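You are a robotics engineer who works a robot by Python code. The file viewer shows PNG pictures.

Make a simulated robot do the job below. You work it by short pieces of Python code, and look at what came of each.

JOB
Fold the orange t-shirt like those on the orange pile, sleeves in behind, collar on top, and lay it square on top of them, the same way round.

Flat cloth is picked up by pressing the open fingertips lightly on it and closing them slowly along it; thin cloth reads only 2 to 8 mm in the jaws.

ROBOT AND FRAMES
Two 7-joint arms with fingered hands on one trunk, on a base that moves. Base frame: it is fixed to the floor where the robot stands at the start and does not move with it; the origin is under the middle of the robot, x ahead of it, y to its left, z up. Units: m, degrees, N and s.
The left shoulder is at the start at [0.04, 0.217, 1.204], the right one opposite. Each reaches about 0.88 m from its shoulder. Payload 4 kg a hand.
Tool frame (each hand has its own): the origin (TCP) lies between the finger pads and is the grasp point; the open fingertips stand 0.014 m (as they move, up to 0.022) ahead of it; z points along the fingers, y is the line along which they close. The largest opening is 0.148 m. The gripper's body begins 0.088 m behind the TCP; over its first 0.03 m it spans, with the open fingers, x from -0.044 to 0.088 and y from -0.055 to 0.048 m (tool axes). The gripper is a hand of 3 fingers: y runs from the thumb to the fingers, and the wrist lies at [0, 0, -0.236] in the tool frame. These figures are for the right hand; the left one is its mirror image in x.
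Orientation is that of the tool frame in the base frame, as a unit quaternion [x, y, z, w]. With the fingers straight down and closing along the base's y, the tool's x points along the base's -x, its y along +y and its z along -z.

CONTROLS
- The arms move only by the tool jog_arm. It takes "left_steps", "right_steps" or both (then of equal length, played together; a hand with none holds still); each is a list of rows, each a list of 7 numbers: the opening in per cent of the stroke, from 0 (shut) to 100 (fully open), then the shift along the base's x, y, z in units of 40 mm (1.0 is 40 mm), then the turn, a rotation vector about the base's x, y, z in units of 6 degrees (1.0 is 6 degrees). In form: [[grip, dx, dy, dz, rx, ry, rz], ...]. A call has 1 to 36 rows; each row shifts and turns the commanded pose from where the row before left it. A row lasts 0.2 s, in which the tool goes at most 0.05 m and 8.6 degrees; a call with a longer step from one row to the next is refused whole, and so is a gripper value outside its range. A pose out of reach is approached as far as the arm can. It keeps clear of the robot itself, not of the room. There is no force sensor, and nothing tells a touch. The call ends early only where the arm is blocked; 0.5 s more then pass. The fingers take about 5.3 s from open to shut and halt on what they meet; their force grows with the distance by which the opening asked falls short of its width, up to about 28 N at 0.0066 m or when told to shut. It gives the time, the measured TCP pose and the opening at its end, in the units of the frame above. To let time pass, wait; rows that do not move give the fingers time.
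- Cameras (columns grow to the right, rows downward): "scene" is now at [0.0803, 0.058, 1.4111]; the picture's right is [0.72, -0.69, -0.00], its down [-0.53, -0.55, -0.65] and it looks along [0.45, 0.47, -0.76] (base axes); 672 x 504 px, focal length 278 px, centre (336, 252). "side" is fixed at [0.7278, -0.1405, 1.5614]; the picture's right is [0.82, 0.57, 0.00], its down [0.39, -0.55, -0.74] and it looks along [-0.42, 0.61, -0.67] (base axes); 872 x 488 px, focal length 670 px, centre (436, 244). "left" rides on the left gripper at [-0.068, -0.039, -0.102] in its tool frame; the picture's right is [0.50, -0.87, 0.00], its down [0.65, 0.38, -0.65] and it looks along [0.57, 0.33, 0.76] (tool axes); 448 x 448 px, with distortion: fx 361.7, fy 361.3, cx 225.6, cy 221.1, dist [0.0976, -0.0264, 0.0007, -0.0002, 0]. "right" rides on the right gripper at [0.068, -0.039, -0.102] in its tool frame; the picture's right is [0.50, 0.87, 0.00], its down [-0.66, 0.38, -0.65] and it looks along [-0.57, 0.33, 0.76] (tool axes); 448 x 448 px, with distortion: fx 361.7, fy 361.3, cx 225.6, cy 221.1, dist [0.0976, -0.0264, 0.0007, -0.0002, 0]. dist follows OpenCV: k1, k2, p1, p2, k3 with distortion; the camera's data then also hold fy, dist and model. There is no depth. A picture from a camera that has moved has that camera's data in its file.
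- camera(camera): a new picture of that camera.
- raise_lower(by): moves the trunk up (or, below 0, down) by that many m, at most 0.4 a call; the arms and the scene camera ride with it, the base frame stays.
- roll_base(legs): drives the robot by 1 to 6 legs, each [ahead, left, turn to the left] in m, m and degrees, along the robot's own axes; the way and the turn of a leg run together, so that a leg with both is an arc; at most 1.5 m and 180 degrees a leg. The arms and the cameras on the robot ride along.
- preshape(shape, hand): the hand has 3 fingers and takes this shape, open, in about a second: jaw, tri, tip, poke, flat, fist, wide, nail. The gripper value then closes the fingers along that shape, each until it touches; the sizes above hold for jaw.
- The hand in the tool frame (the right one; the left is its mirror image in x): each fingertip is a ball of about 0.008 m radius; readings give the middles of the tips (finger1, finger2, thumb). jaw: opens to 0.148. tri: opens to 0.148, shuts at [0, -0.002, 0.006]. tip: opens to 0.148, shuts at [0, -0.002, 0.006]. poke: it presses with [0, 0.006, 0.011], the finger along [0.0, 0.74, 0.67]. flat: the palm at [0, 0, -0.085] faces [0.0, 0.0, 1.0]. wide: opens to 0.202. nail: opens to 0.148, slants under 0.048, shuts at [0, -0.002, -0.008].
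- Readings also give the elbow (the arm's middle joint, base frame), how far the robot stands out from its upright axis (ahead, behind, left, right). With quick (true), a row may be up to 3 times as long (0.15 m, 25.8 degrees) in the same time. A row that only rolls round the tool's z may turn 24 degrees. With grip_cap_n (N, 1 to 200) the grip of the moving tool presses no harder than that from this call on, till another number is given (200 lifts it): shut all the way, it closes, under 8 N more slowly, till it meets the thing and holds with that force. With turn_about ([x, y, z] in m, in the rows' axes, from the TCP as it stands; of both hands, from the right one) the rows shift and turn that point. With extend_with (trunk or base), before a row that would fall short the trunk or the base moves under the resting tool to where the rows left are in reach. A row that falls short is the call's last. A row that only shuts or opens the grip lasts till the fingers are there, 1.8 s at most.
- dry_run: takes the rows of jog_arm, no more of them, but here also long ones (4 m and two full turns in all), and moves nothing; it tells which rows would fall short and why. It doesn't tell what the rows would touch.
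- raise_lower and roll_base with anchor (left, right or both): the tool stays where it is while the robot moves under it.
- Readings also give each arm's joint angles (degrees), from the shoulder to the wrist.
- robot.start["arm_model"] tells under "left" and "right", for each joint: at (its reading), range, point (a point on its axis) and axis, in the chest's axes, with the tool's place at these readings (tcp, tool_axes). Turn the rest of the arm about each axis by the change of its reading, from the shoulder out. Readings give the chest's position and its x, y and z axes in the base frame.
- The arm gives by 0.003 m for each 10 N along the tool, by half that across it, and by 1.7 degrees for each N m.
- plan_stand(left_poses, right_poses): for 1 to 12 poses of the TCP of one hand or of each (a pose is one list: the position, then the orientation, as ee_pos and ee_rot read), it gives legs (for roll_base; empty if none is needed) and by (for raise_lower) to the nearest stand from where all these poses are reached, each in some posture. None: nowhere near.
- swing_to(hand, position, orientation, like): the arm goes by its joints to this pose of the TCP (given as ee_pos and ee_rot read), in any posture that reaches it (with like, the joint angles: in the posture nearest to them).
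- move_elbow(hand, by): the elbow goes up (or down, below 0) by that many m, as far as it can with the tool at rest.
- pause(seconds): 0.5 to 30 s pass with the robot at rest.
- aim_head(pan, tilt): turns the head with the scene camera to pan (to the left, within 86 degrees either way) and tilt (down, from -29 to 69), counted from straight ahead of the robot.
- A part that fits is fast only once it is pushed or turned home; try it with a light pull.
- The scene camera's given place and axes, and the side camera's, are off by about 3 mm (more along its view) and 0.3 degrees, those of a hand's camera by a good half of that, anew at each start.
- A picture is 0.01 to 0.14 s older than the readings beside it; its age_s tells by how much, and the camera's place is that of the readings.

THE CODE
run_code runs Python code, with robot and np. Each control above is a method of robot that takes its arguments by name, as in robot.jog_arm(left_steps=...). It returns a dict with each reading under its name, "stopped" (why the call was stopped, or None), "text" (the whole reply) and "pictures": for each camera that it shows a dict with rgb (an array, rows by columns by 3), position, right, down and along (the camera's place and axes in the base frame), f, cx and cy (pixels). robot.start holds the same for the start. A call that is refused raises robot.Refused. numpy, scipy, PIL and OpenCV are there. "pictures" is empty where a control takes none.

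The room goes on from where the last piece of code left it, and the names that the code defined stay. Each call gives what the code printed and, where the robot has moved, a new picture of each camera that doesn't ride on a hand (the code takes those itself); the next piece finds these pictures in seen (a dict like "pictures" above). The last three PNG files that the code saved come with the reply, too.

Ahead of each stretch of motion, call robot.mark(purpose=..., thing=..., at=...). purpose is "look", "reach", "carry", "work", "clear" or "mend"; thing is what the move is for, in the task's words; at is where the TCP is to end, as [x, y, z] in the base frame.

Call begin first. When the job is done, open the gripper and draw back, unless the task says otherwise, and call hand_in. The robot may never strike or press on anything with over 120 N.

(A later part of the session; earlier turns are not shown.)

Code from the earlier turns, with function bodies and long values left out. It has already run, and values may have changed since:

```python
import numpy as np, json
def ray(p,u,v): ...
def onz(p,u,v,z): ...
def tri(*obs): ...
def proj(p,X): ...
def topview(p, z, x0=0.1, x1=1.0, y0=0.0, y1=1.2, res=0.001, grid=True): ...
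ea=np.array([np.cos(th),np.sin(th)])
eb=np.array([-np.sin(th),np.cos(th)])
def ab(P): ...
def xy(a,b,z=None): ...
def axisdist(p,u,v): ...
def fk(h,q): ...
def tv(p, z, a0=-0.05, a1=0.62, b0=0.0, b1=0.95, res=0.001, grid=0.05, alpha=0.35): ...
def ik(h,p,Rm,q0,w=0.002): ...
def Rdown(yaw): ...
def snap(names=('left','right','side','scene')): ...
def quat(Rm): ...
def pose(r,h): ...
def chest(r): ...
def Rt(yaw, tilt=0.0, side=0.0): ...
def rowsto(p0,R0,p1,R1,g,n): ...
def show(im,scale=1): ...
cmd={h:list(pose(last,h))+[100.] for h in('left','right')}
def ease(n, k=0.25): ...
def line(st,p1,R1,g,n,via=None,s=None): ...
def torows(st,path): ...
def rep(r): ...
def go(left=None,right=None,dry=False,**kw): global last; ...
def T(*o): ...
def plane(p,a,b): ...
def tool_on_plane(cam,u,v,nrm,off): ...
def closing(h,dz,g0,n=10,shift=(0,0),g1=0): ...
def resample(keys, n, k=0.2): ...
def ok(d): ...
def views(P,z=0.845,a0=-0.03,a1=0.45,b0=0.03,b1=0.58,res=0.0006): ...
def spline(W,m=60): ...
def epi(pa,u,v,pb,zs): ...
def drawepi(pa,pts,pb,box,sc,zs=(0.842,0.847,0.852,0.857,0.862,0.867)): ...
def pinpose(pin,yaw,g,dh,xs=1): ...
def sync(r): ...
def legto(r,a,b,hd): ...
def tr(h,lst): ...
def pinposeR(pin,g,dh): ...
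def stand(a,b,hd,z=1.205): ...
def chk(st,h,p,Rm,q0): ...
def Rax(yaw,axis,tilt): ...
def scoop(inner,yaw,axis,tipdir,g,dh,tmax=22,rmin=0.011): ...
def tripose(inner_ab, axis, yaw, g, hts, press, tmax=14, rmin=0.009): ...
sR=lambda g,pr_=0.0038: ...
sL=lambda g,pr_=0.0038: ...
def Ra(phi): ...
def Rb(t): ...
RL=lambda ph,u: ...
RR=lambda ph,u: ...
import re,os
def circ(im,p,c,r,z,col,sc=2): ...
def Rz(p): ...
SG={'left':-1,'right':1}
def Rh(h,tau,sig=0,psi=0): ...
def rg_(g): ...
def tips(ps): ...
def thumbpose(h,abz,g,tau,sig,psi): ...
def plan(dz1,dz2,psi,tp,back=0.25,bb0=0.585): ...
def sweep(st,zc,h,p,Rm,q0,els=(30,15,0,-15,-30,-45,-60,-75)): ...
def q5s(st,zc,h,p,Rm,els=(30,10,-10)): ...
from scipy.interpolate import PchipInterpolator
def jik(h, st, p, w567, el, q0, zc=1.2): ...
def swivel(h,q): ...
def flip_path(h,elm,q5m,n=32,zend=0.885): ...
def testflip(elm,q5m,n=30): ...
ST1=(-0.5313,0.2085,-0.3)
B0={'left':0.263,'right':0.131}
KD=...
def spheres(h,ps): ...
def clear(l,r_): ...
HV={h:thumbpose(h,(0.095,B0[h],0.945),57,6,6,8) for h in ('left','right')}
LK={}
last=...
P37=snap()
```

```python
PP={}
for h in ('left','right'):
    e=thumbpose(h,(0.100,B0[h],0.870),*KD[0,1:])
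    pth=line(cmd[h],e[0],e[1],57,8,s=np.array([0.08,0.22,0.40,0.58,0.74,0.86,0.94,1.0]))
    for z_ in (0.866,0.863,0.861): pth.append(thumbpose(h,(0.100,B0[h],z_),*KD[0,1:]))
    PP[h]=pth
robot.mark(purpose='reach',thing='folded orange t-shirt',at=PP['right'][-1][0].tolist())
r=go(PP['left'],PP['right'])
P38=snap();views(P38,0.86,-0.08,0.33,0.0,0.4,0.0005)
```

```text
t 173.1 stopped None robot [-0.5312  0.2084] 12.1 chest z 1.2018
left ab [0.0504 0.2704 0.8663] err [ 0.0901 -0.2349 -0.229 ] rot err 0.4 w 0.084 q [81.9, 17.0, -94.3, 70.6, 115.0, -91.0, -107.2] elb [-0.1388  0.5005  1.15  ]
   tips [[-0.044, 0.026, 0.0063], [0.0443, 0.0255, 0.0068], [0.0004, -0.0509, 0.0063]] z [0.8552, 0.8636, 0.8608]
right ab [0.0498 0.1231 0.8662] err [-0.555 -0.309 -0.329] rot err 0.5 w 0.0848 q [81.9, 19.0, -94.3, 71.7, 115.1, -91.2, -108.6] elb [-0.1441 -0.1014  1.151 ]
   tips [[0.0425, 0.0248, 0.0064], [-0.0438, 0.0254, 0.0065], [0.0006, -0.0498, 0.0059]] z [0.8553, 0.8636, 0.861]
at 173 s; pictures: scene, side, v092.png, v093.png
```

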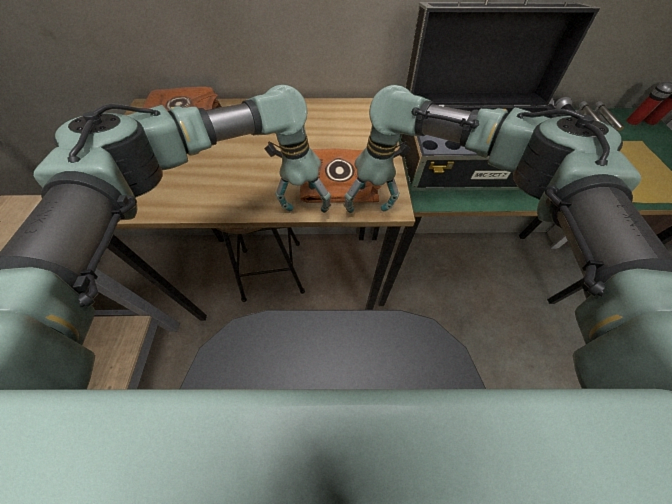

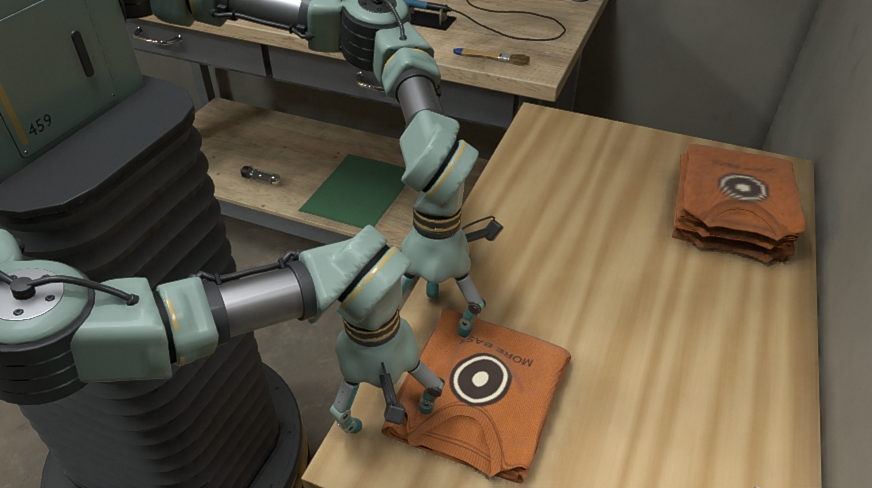

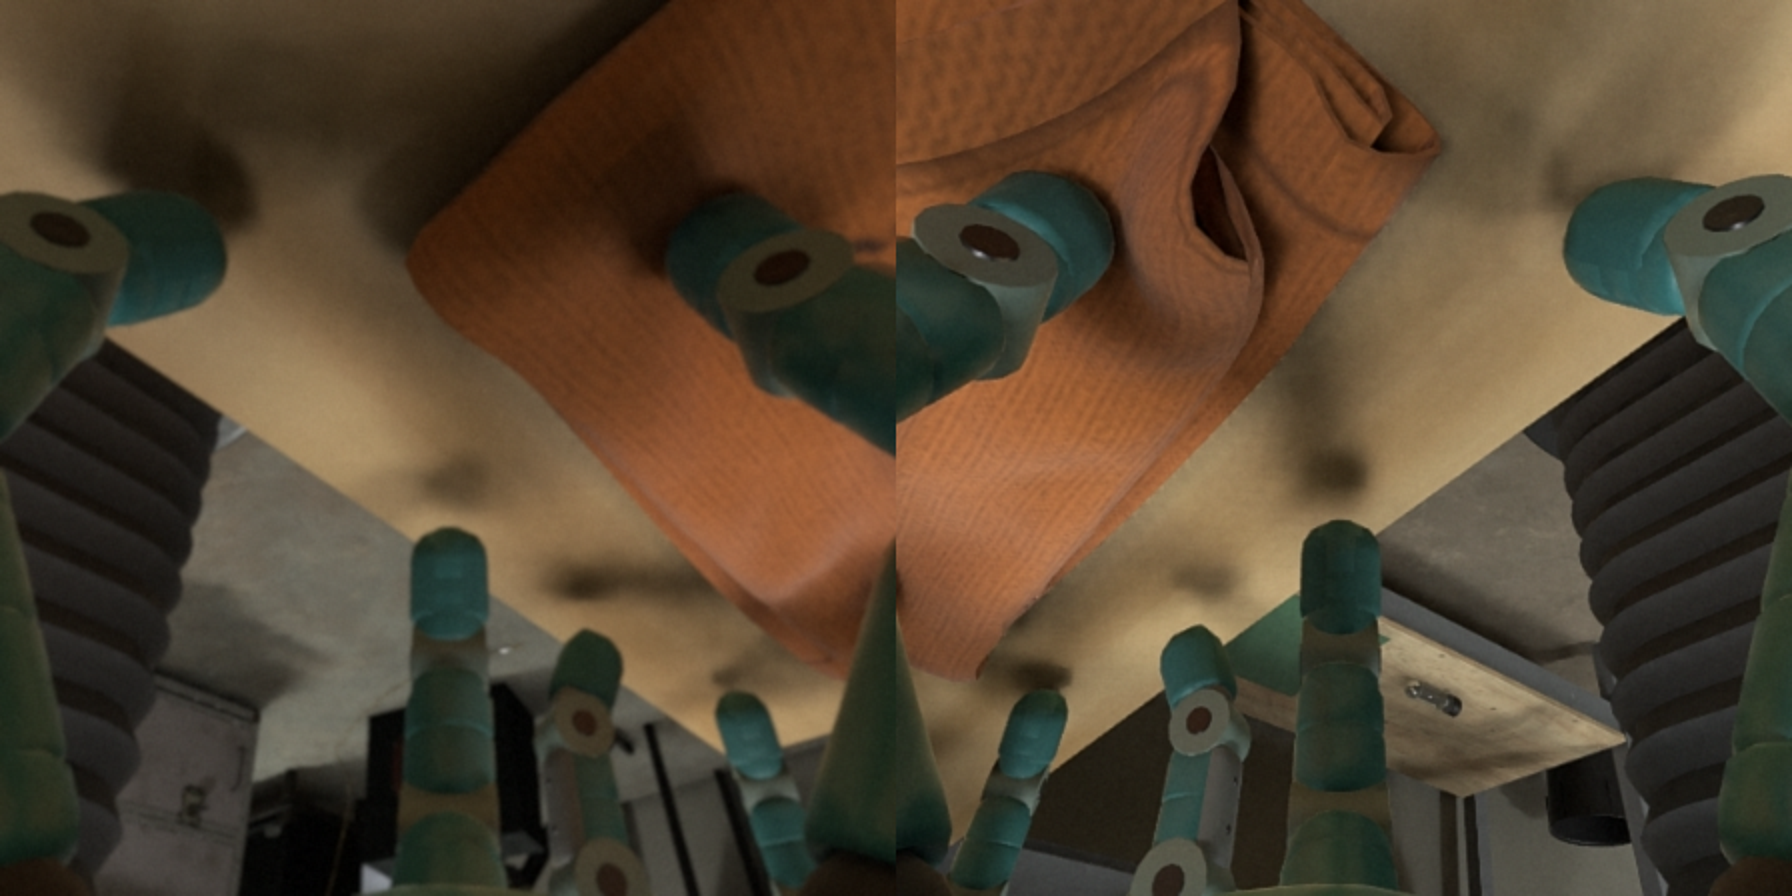

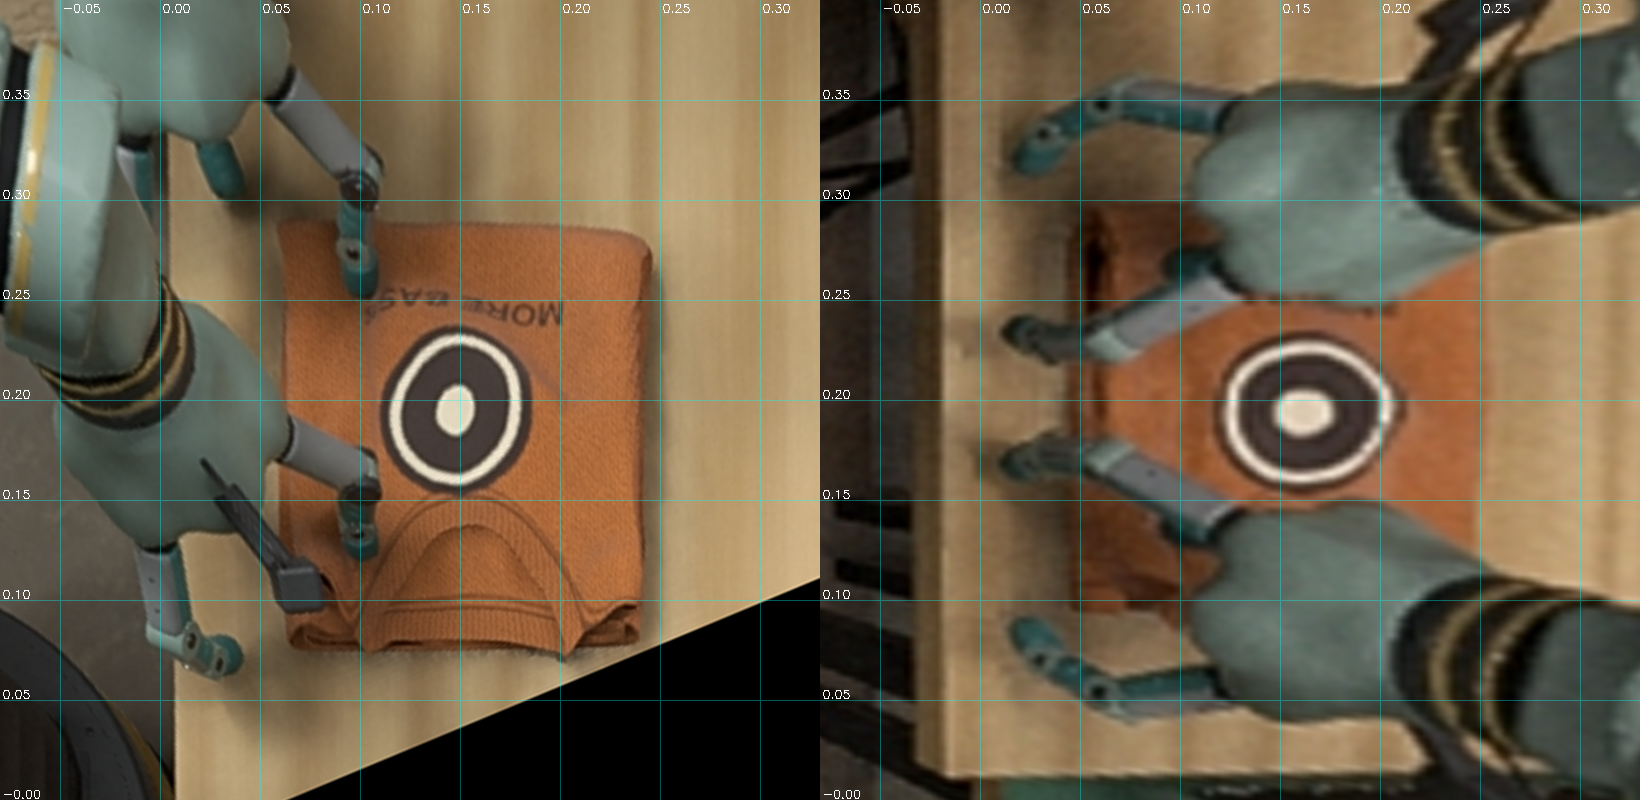

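```python
ZT=0.8585
KD=np.array([[0.100,57,0.5,6,8],[0.075,57,2,6,8],[0.065,57,5,5.5,8],[0.056,57,11,5,8],[0.043,55,26,4,8],[0.025,41,40,2,9],[0.008,30,54,0,10]])
KI=PchipInterpolator(-KD[:,0],KD[:,1:],axis=0)
def drawpose(h,a_,z_=ZT): return thumbpose(h,(a_,B0[h],z_),*[float(v) for v in KI(-a_)])
for a_ in np.arange(0.1,0.007,-0.005): print(round(a_,3),tips(drawpose('right',a_))[1:,[0,2]].round(4).tolist())
PP={h:[drawpose(h,0.100,0.8595),drawpose(h,0.100)]+[drawpose(h,a_) for a_ in (0.098,0.093,0.086,0.079,0.072,0.067,0.065)] for h in ('left','right')}
robot.mark(purpose='work',thing='folded orange t-shirt',at=PP['right'][-1][0].tolist())
r=go(PP['left'],PP['right'])
P39=snap();views(P39,0.86,-0.08,0.33,0.0,0.4,0.0005)
```

```text
0.1 [[0.0315, 0.8533], [0.0194, 0.8624]]
0.095 [[0.0265, 0.8532], [0.0144, 0.8623]]
0.09 [[0.0215, 0.853], [0.0094, 0.862]]
0.085 [[0.0166, 0.8525], [0.0044, 0.8616]]
0.08 [[0.0116, 0.852], [-0.0006, 0.8611]]
0.075 [[0.0067, 0.8513], [-0.0057, 0.8604]]
0.07 [[0.0018, 0.85], [-0.0107, 0.8588]]
0.065 [[-0.0029, 0.8478], [-0.0156, 0.8561]]
0.06 [[-0.0073, 0.8442], [-0.0204, 0.8521]]
0.055 [[-0.0111, 0.8393], [-0.0247, 0.8466]]
0.05 [[-0.0135, 0.8325], [-0.0275, 0.8391]]
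0.045 [[-0.0145, 0.8258], [-0.0288, 0.8315]]
0.04 [[-0.0152, 0.8218], [-0.0293, 0.8265]]
0.035 [[-0.0145, 0.8204], [-0.028, 0.824]]
0.03 [[-0.0133, 0.8204], [-0.026, 0.8231]]
0.025 [[-0.0126, 0.8206], [-0.0244, 0.8224]]
0.02 [[-0.0126, 0.8206], [-0.0236, 0.8217]]
0.015 [[-0.0128, 0.8209], [-0.023, 0.8215]]
0.01 [[-0.0134, 0.8215], [-0.0228, 0.8217]]
t 175.5 stopped None robot [-0.5312  0.2084] 12.1 chest z 1.2039
left ab [0.0151 0.2712 0.8616] err [0.0233 0.5878 1.5238] rot err 0.3 w 0.0832 q [81.4, 22.1, -96.1, 86.5, 106.0, -86.7, -97.0] elb [-0.1482  0.5322  1.149 ]
   tips [[-0.0427, 0.0244, 0.006], [0.0443, 0.0255, 0.0068], [-0.0002, -0.0492, 0.0061]] z [0.8495, 0.8566, 0.86]
right ab [0.0143 0.123  0.861 ] err [-0.7174 -0.4122  0.9238] rot err 0.4 w 0.0844 q [82.0, 24.2, -97.2, 87.4, 106.3, -85.7, -98.9] elb [-0.1542 -0.133   1.153 ]
   tips [[0.0431, 0.0241, 0.0063], [-0.0438, 0.0254, 0.0065], [0.0006, -0.0498, 0.0059]] z [0.8488, 0.8562, 0.8595]
at 175 s; pictures: scene, side, v094.png, v095.png
```

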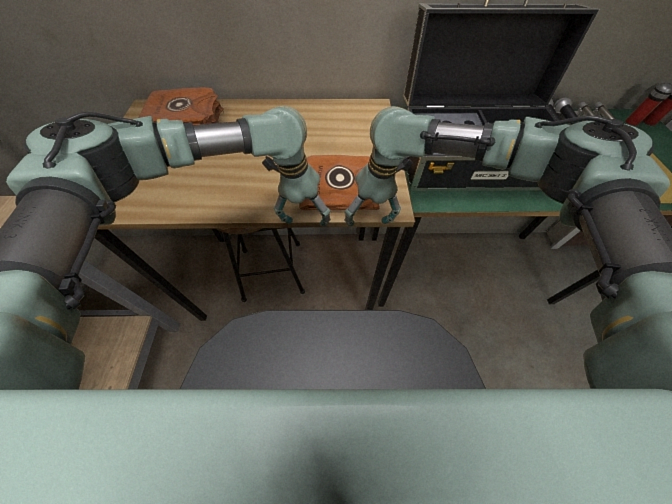

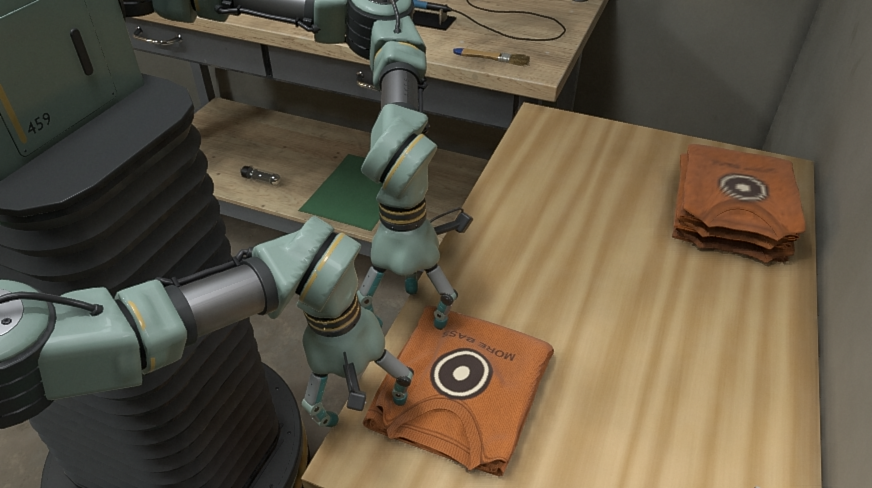

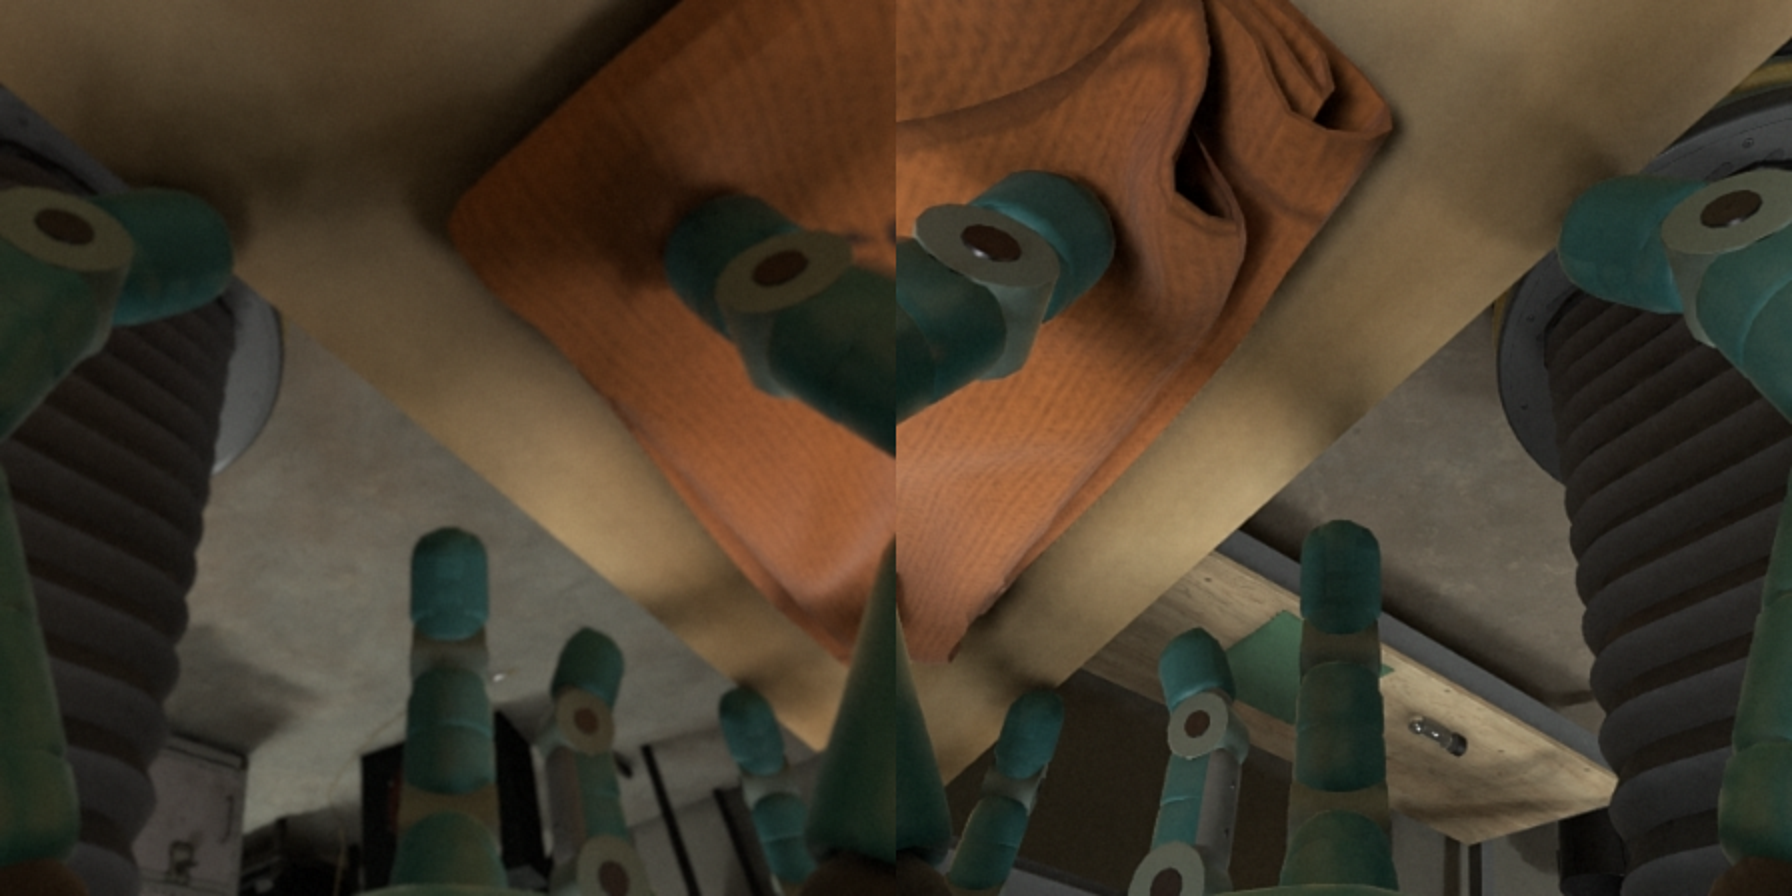

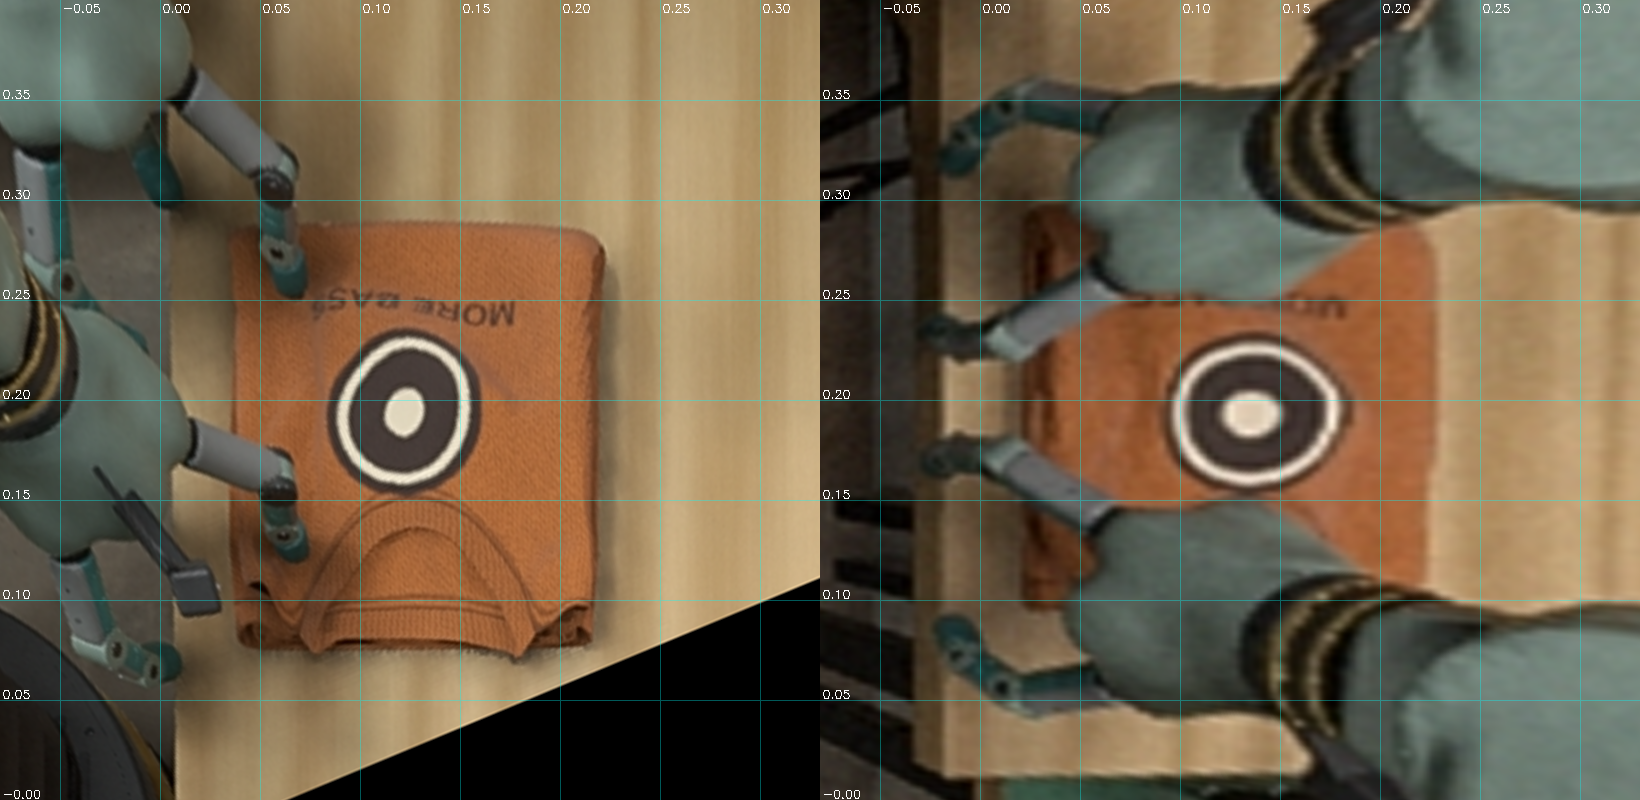

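```python
ZT=0.858
PP={h:[drawpose(h,a_,ZT) for a_ in (0.063,0.0595,0.056,0.052,0.048,0.044,0.041,0.040)] for h in ('left','right')}
robot.mark(purpose='work',thing='folded orange t-shirt',at=PP['right'][-1][0].tolist())
r=go(PP['left'],PP['right'])
P40=snap();views(P40,0.86,-0.08,0.33,0.0,0.4,0.0005)
```

```text
t 178.5 stopped None robot [-0.5312  0.2084] 12.1 chest z 1.2044
left ab [-0.005   0.2714  0.8604] err [-0.7442  1.7561 20.0561] rot err 3.4 w 0.0784 q [77.9, 26.6, -101.1, 110.8, 69.4, -88.1, -69.3] elb [-0.1625  0.56    1.128 ]
   tips [[-0.0426, 0.0178, 0.0057], [0.0417, 0.0236, 0.0061], [-0.0007, -0.0477, 0.0063]] z [0.8466, 0.8435, 0.8785]
right ab [-0.0056  0.123   0.8412] err [-1.3324 -1.3669  0.8561] rot err 0.3 w 0.0808 q [74.4, 30.6, -99.6, 110.2, 65.7, -81.8, -74.9] elb [-0.18   -0.1713  1.112 ]
   tips [[0.042, 0.0241, 0.0061], [-0.042, 0.0238, 0.0069], [-0.0005, -0.0479, 0.006]] z [0.822, 0.8259, 0.8592]
at 179 s; pictures: scene, side, v096.png, v097.png
```

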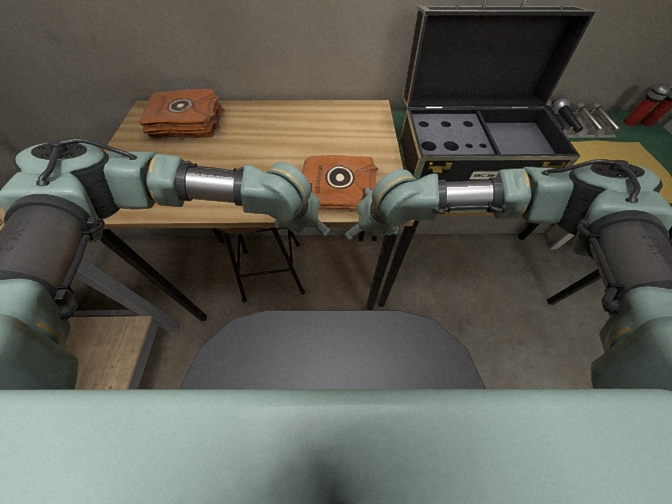

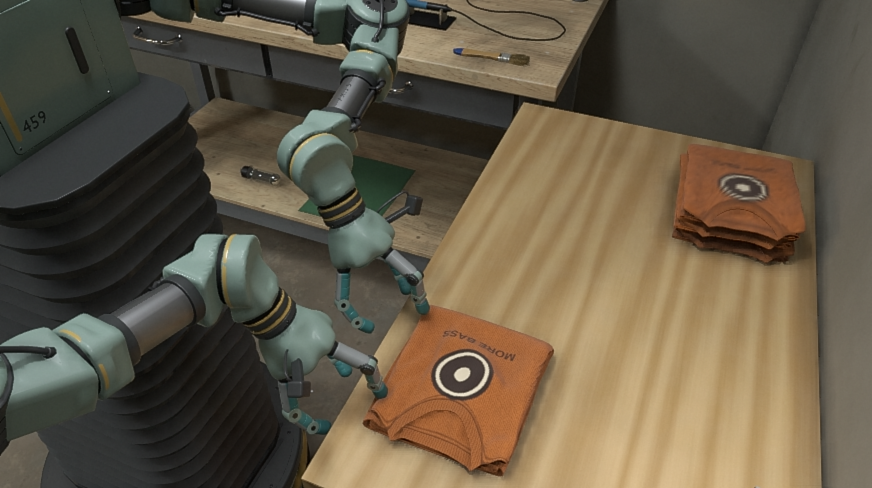

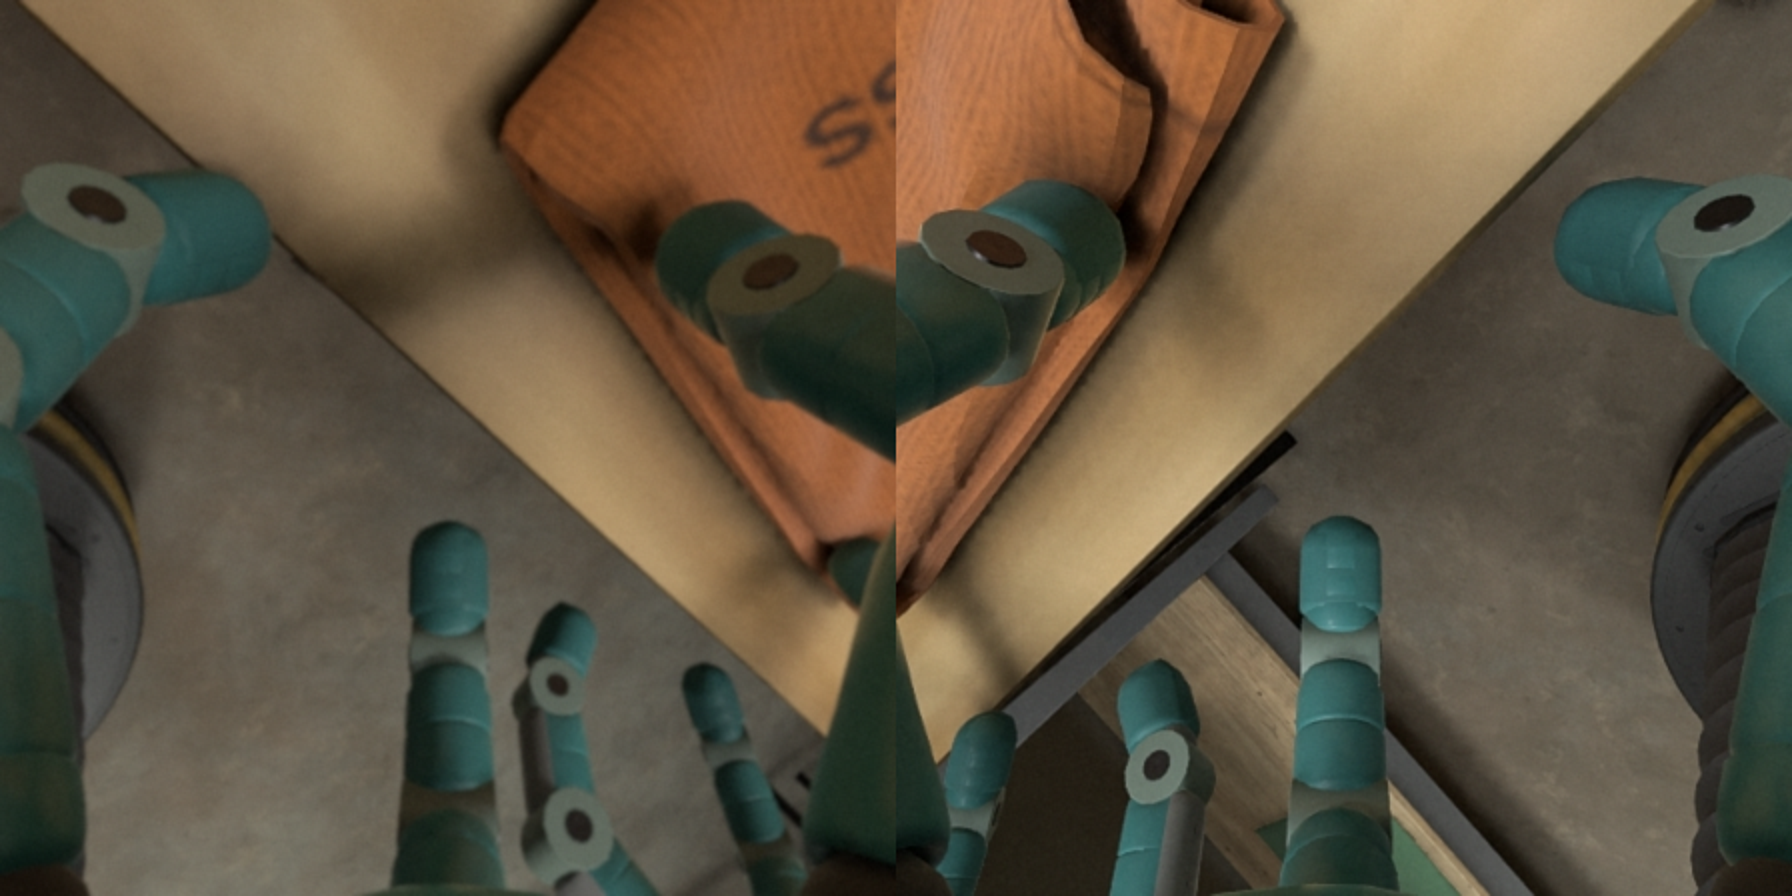

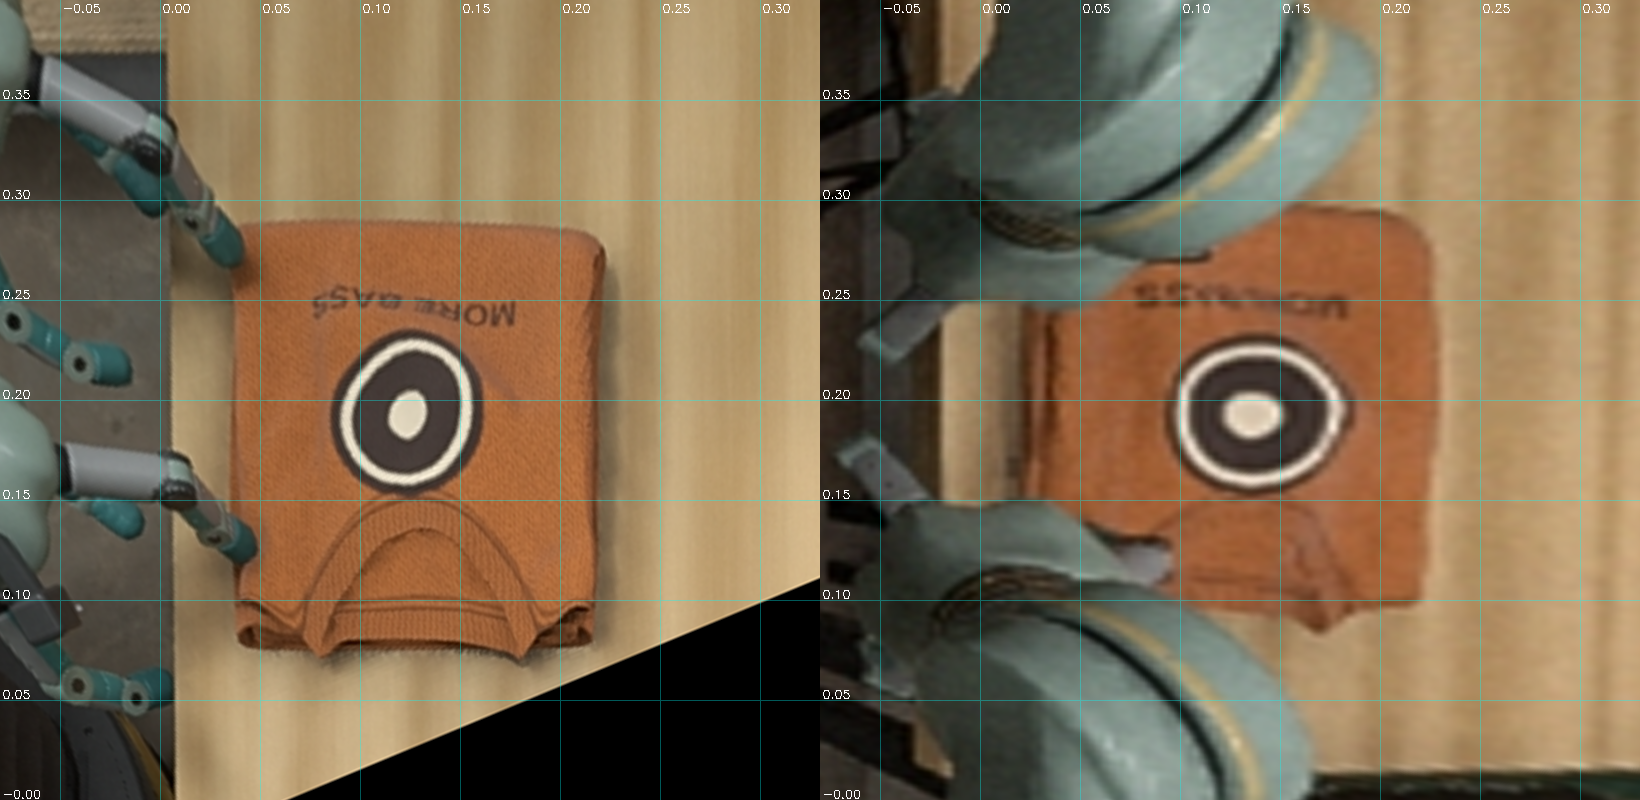

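```python
print([l for l in last['text'].split('\n') if not re.match(r'^(left_|right_)',l)])
def edge_clear(ps):
    t=tips(ps);da=np.maximum(0,-0.003-t[:,0]);dz=np.maximum(0,t[:,2]-0.837);return float((np.hypot(da,dz)-0.008).min())
PP={}
k0=[float(v) for v in KI(-0.040)];k1=[57,0.5,6,8]
for h in ('left','right'):
    pth=[]
    for a_,z_,t in ((0.040,0.872,0),(0.041,0.886,0.05),(0.045,0.892,0.25),(0.055,0.892,0.5),(0.067,0.889,0.72),(0.077,0.883,0.9),(0.082,0.875,1),(0.082,0.867,1),(0.082,0.862,1),(0.082,0.858,1)):
        pth.append(thumbpose(h,(a_,B0[h],z_),*(np.array(k0)*(1-t)+np.array(k1)*t).tolist()))
    PP[h]=pth
print([round(edge_clear(p),4) for p in PP['right']])
robot.mark(purpose='mend',thing='folded orange t-shirt',at=PP['right'][-1][0].tolist())
r=go(PP['left'][:7],PP['right'][:7])
if all(np.linalg.norm(pose(r,h)[0]-cmd[h][0])<0.003 for h in cmd):
    r=go(PP['left'][7:],PP['right'][7:])
P41=snap();views(P41,0.86,-0.08,0.33,0.0,0.4,0.0005)
```

```text
['time_s: 178.5', "left joints allow a turn about the tool's z of: [130.0, -280.0]", "right joints allow a turn about the tool's z of: [290.0, -120.0]", 'trunk travel left (down, up): [-0.375, 0.131]', 'robot x, y, heading: [-0.1876, 0.1815, 12.1]', 'stands out: [0.58, 0.28, 0.42, 0.44]', 'chest position: [-0.1911, 0.1791, 1.2044]', 'chest axes: [[0.9775, 0.2111, 0.001], [-0.2111, 0.9775, 0.0005], [-0.0008, -0.0007, 1.0]]', 'head pan, tilt: [-0.1, 57.9]']
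[0.0042, 0.0103, 0.02, 0.0255, 0.0292, 0.0293, 0.0248, 0.0168, 0.0118, 0.0078]
t 181.2 stopped None robot [-0.5312  0.2084] 12.1 chest z 1.2042
left ab [0.0327 0.2715 0.88  ] err [ 0.3208  0.9075 -0.529 ] rot err 0.4 w 0.0836 q [84.2, 19.3, -96.6, 77.2, 115.9, -89.6, -103.4] elb [-0.1406  0.5152  1.166 ]
   tips [[-0.0435, 0.0252, 0.0053], [0.0426, 0.0244, 0.0057], [-0.0007, -0.0496, 0.0061]] z [0.8699, 0.8784, 0.8746]
right ab [0.032  0.1229 0.8794] err [-0.3104 -0.5007 -1.129 ] rot err 0.3 w 0.0832 q [84.1, 21.4, -96.5, 78.3, 115.9, -89.7, -104.9] elb [-0.1464 -0.1163  1.166 ]
   tips [[0.0425, 0.0255, 0.0057], [-0.0425, 0.025, 0.0063], [0.0, -0.05, 0.0058]] z [0.869, 0.8771, 0.8743]
t 182.3 stopped None robot [-0.5312  0.2084] 12.1 chest z 1.2042
left ab [0.0328 0.2716 0.8637] err [0.44   0.9836 0.171 ] rot err 0.4 w 0.0836 q [82.4, 19.0, -96.5, 76.2, 114.0, -88.4, -104.3] elb [-0.1421  0.5135  1.155 ]
   tips [[-0.0435, 0.0252, 0.0053], [0.0426, 0.0244, 0.0057], [-0.0007, -0.0496, 0.0061]] z [0.8535, 0.8621, 0.8583]
right ab [0.032  0.1226 0.8629] err [-0.3748 -0.7937 -0.629 ] rot err 0.4 w 0.0836 q [82.3, 21.1, -96.5, 77.4, 114.0, -88.4, -105.8] elb [-0.1479 -0.1139  1.155 ]
   tips [[0.0425, 0.0255, 0.0057], [-0.0425, 0.025, 0.0063], [0.0, -0.05, 0.0058]] z [0.8524, 0.8606, 0.8579]
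at 182 s; pictures: scene, side, v098.png, v099.png
```

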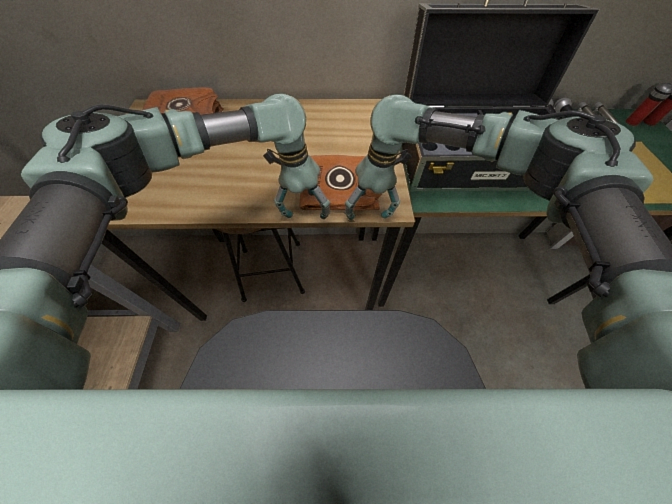

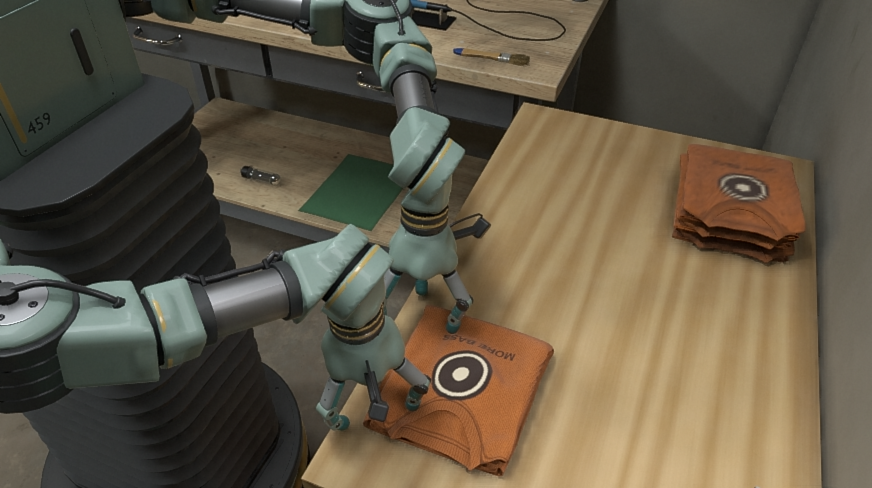

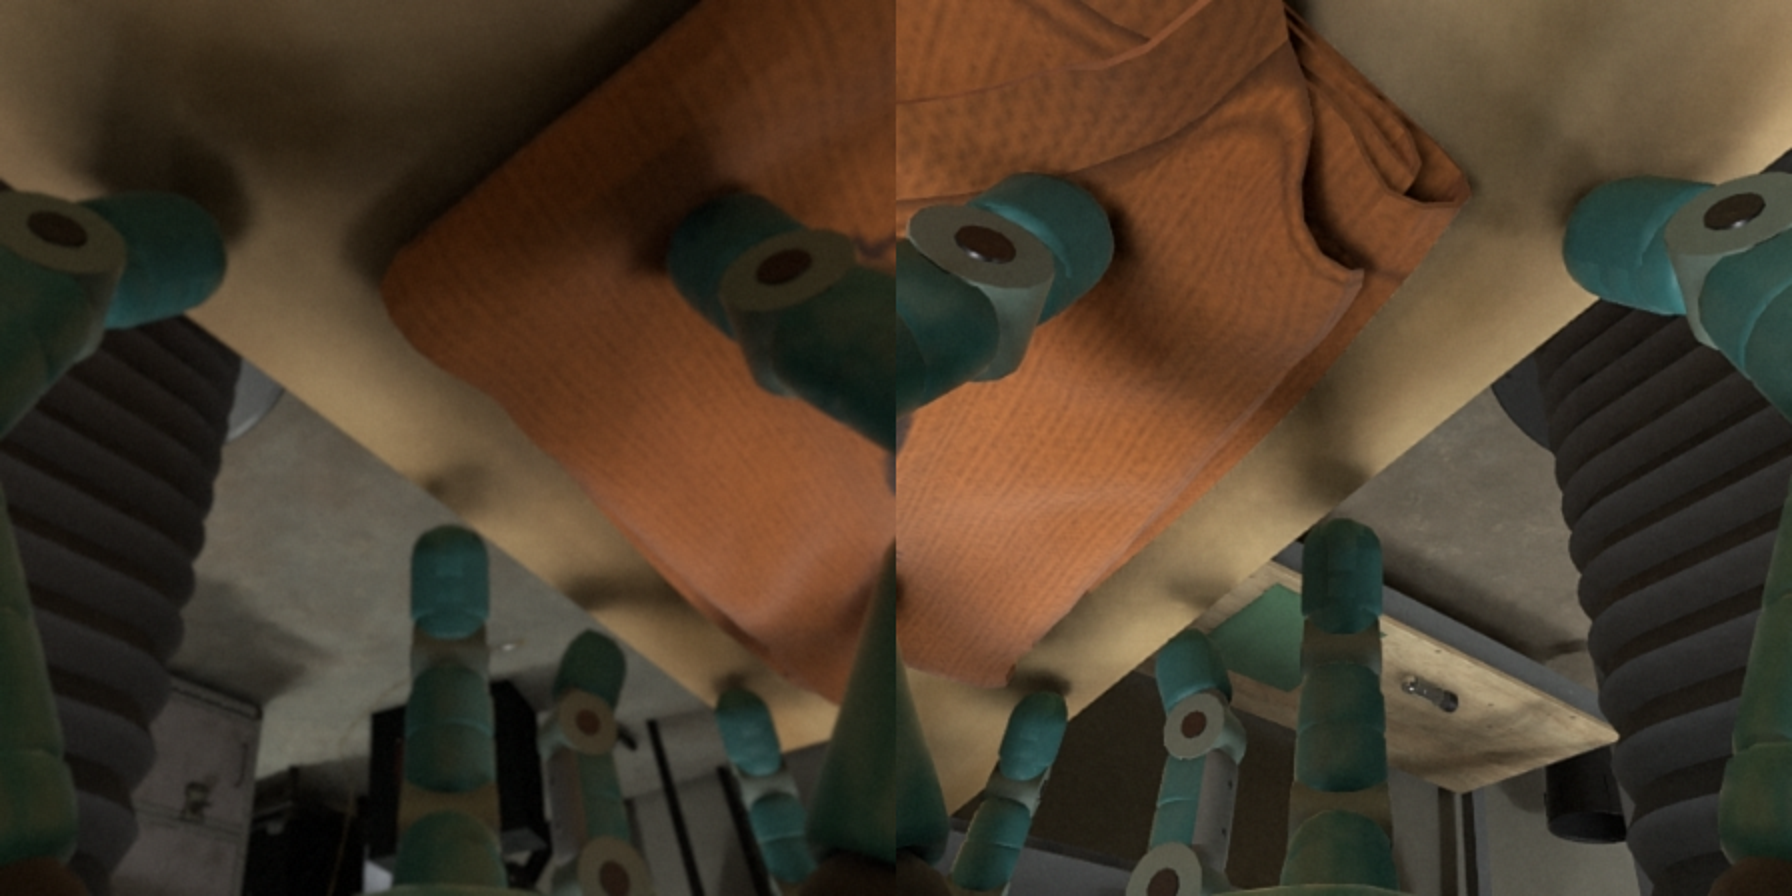

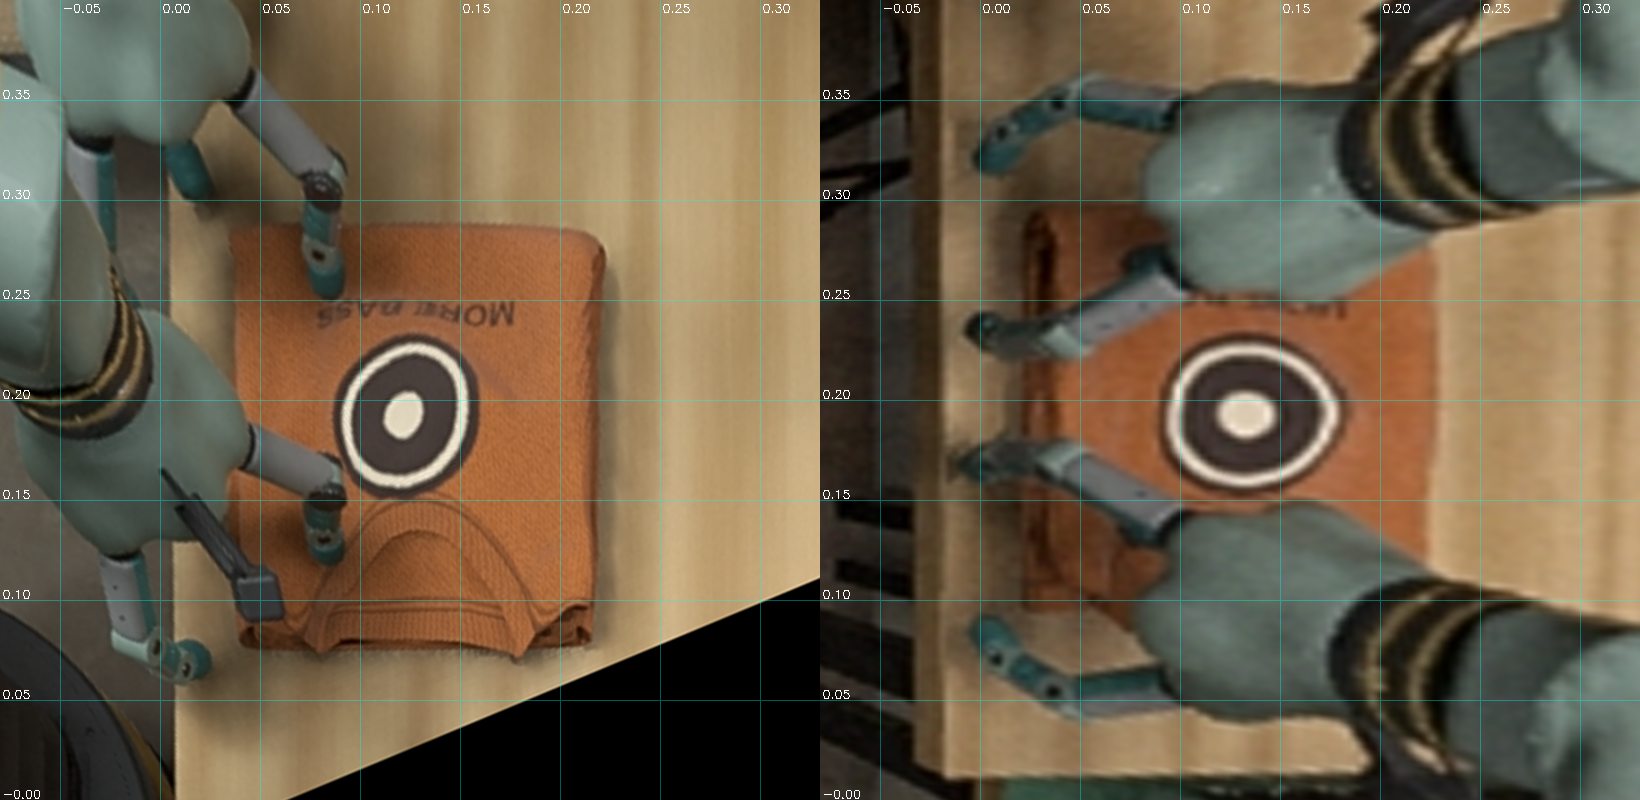

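```python
K1=[57,-0.5,4,8]
robot.mark(purpose='work',thing='folded orange t-shirt',at=thumbpose('right',(0.020,B0['right'],0.854),*K1)[0].tolist())
PP={h:[thumbpose(h,(0.082,B0[h],0.856),57,0,5,8),thumbpose(h,(0.082,B0[h],0.854),*K1)] for h in ('left','right')}
print(tips(PP['left'][-1]))
r=go(PP['left'],PP['right'])
P42=snap(('left','right'));show(np.hstack([P42['left']['rgb'],P42['right']['rgb']]),2)
```

```text
[[0.082  0.263  0.854 ]
 [0.0015 0.2305 0.8577]
 [0.0135 0.3164 0.8516]]
t 183.3 stopped None robot [-0.5312  0.2084] 12.1 chest z 1.2043
left ab [0.0333 0.2715 0.8616] err [0.8541 1.0974 1.1769] rot err 0.4 w 0.084 q [82.7, 17.4, -97.4, 74.3, 115.0, -90.2, -103.9] elb [-0.1391  0.5036  1.156 ]
   tips [[-0.0435, 0.0252, 0.0053], [0.0426, 0.0244, 0.0057], [-0.0007, -0.0496, 0.0061]] z [0.8532, 0.8591, 0.8553]
right ab [0.0326 0.1232 0.8617] err [ 0.1896 -0.4386  1.2769] rot err 0.6 w 0.0832 q [82.8, 19.4, -97.4, 75.6, 114.8, -90.2, -105.1] elb [-0.1448 -0.1043  1.1569]
   tips [[0.0425, 0.0255, 0.0057], [-0.0425, 0.025, 0.0063], [0.0, -0.05, 0.0058]] z [0.8531, 0.8582, 0.856]
at 183 s; pictures: scene, side, v100.png
```

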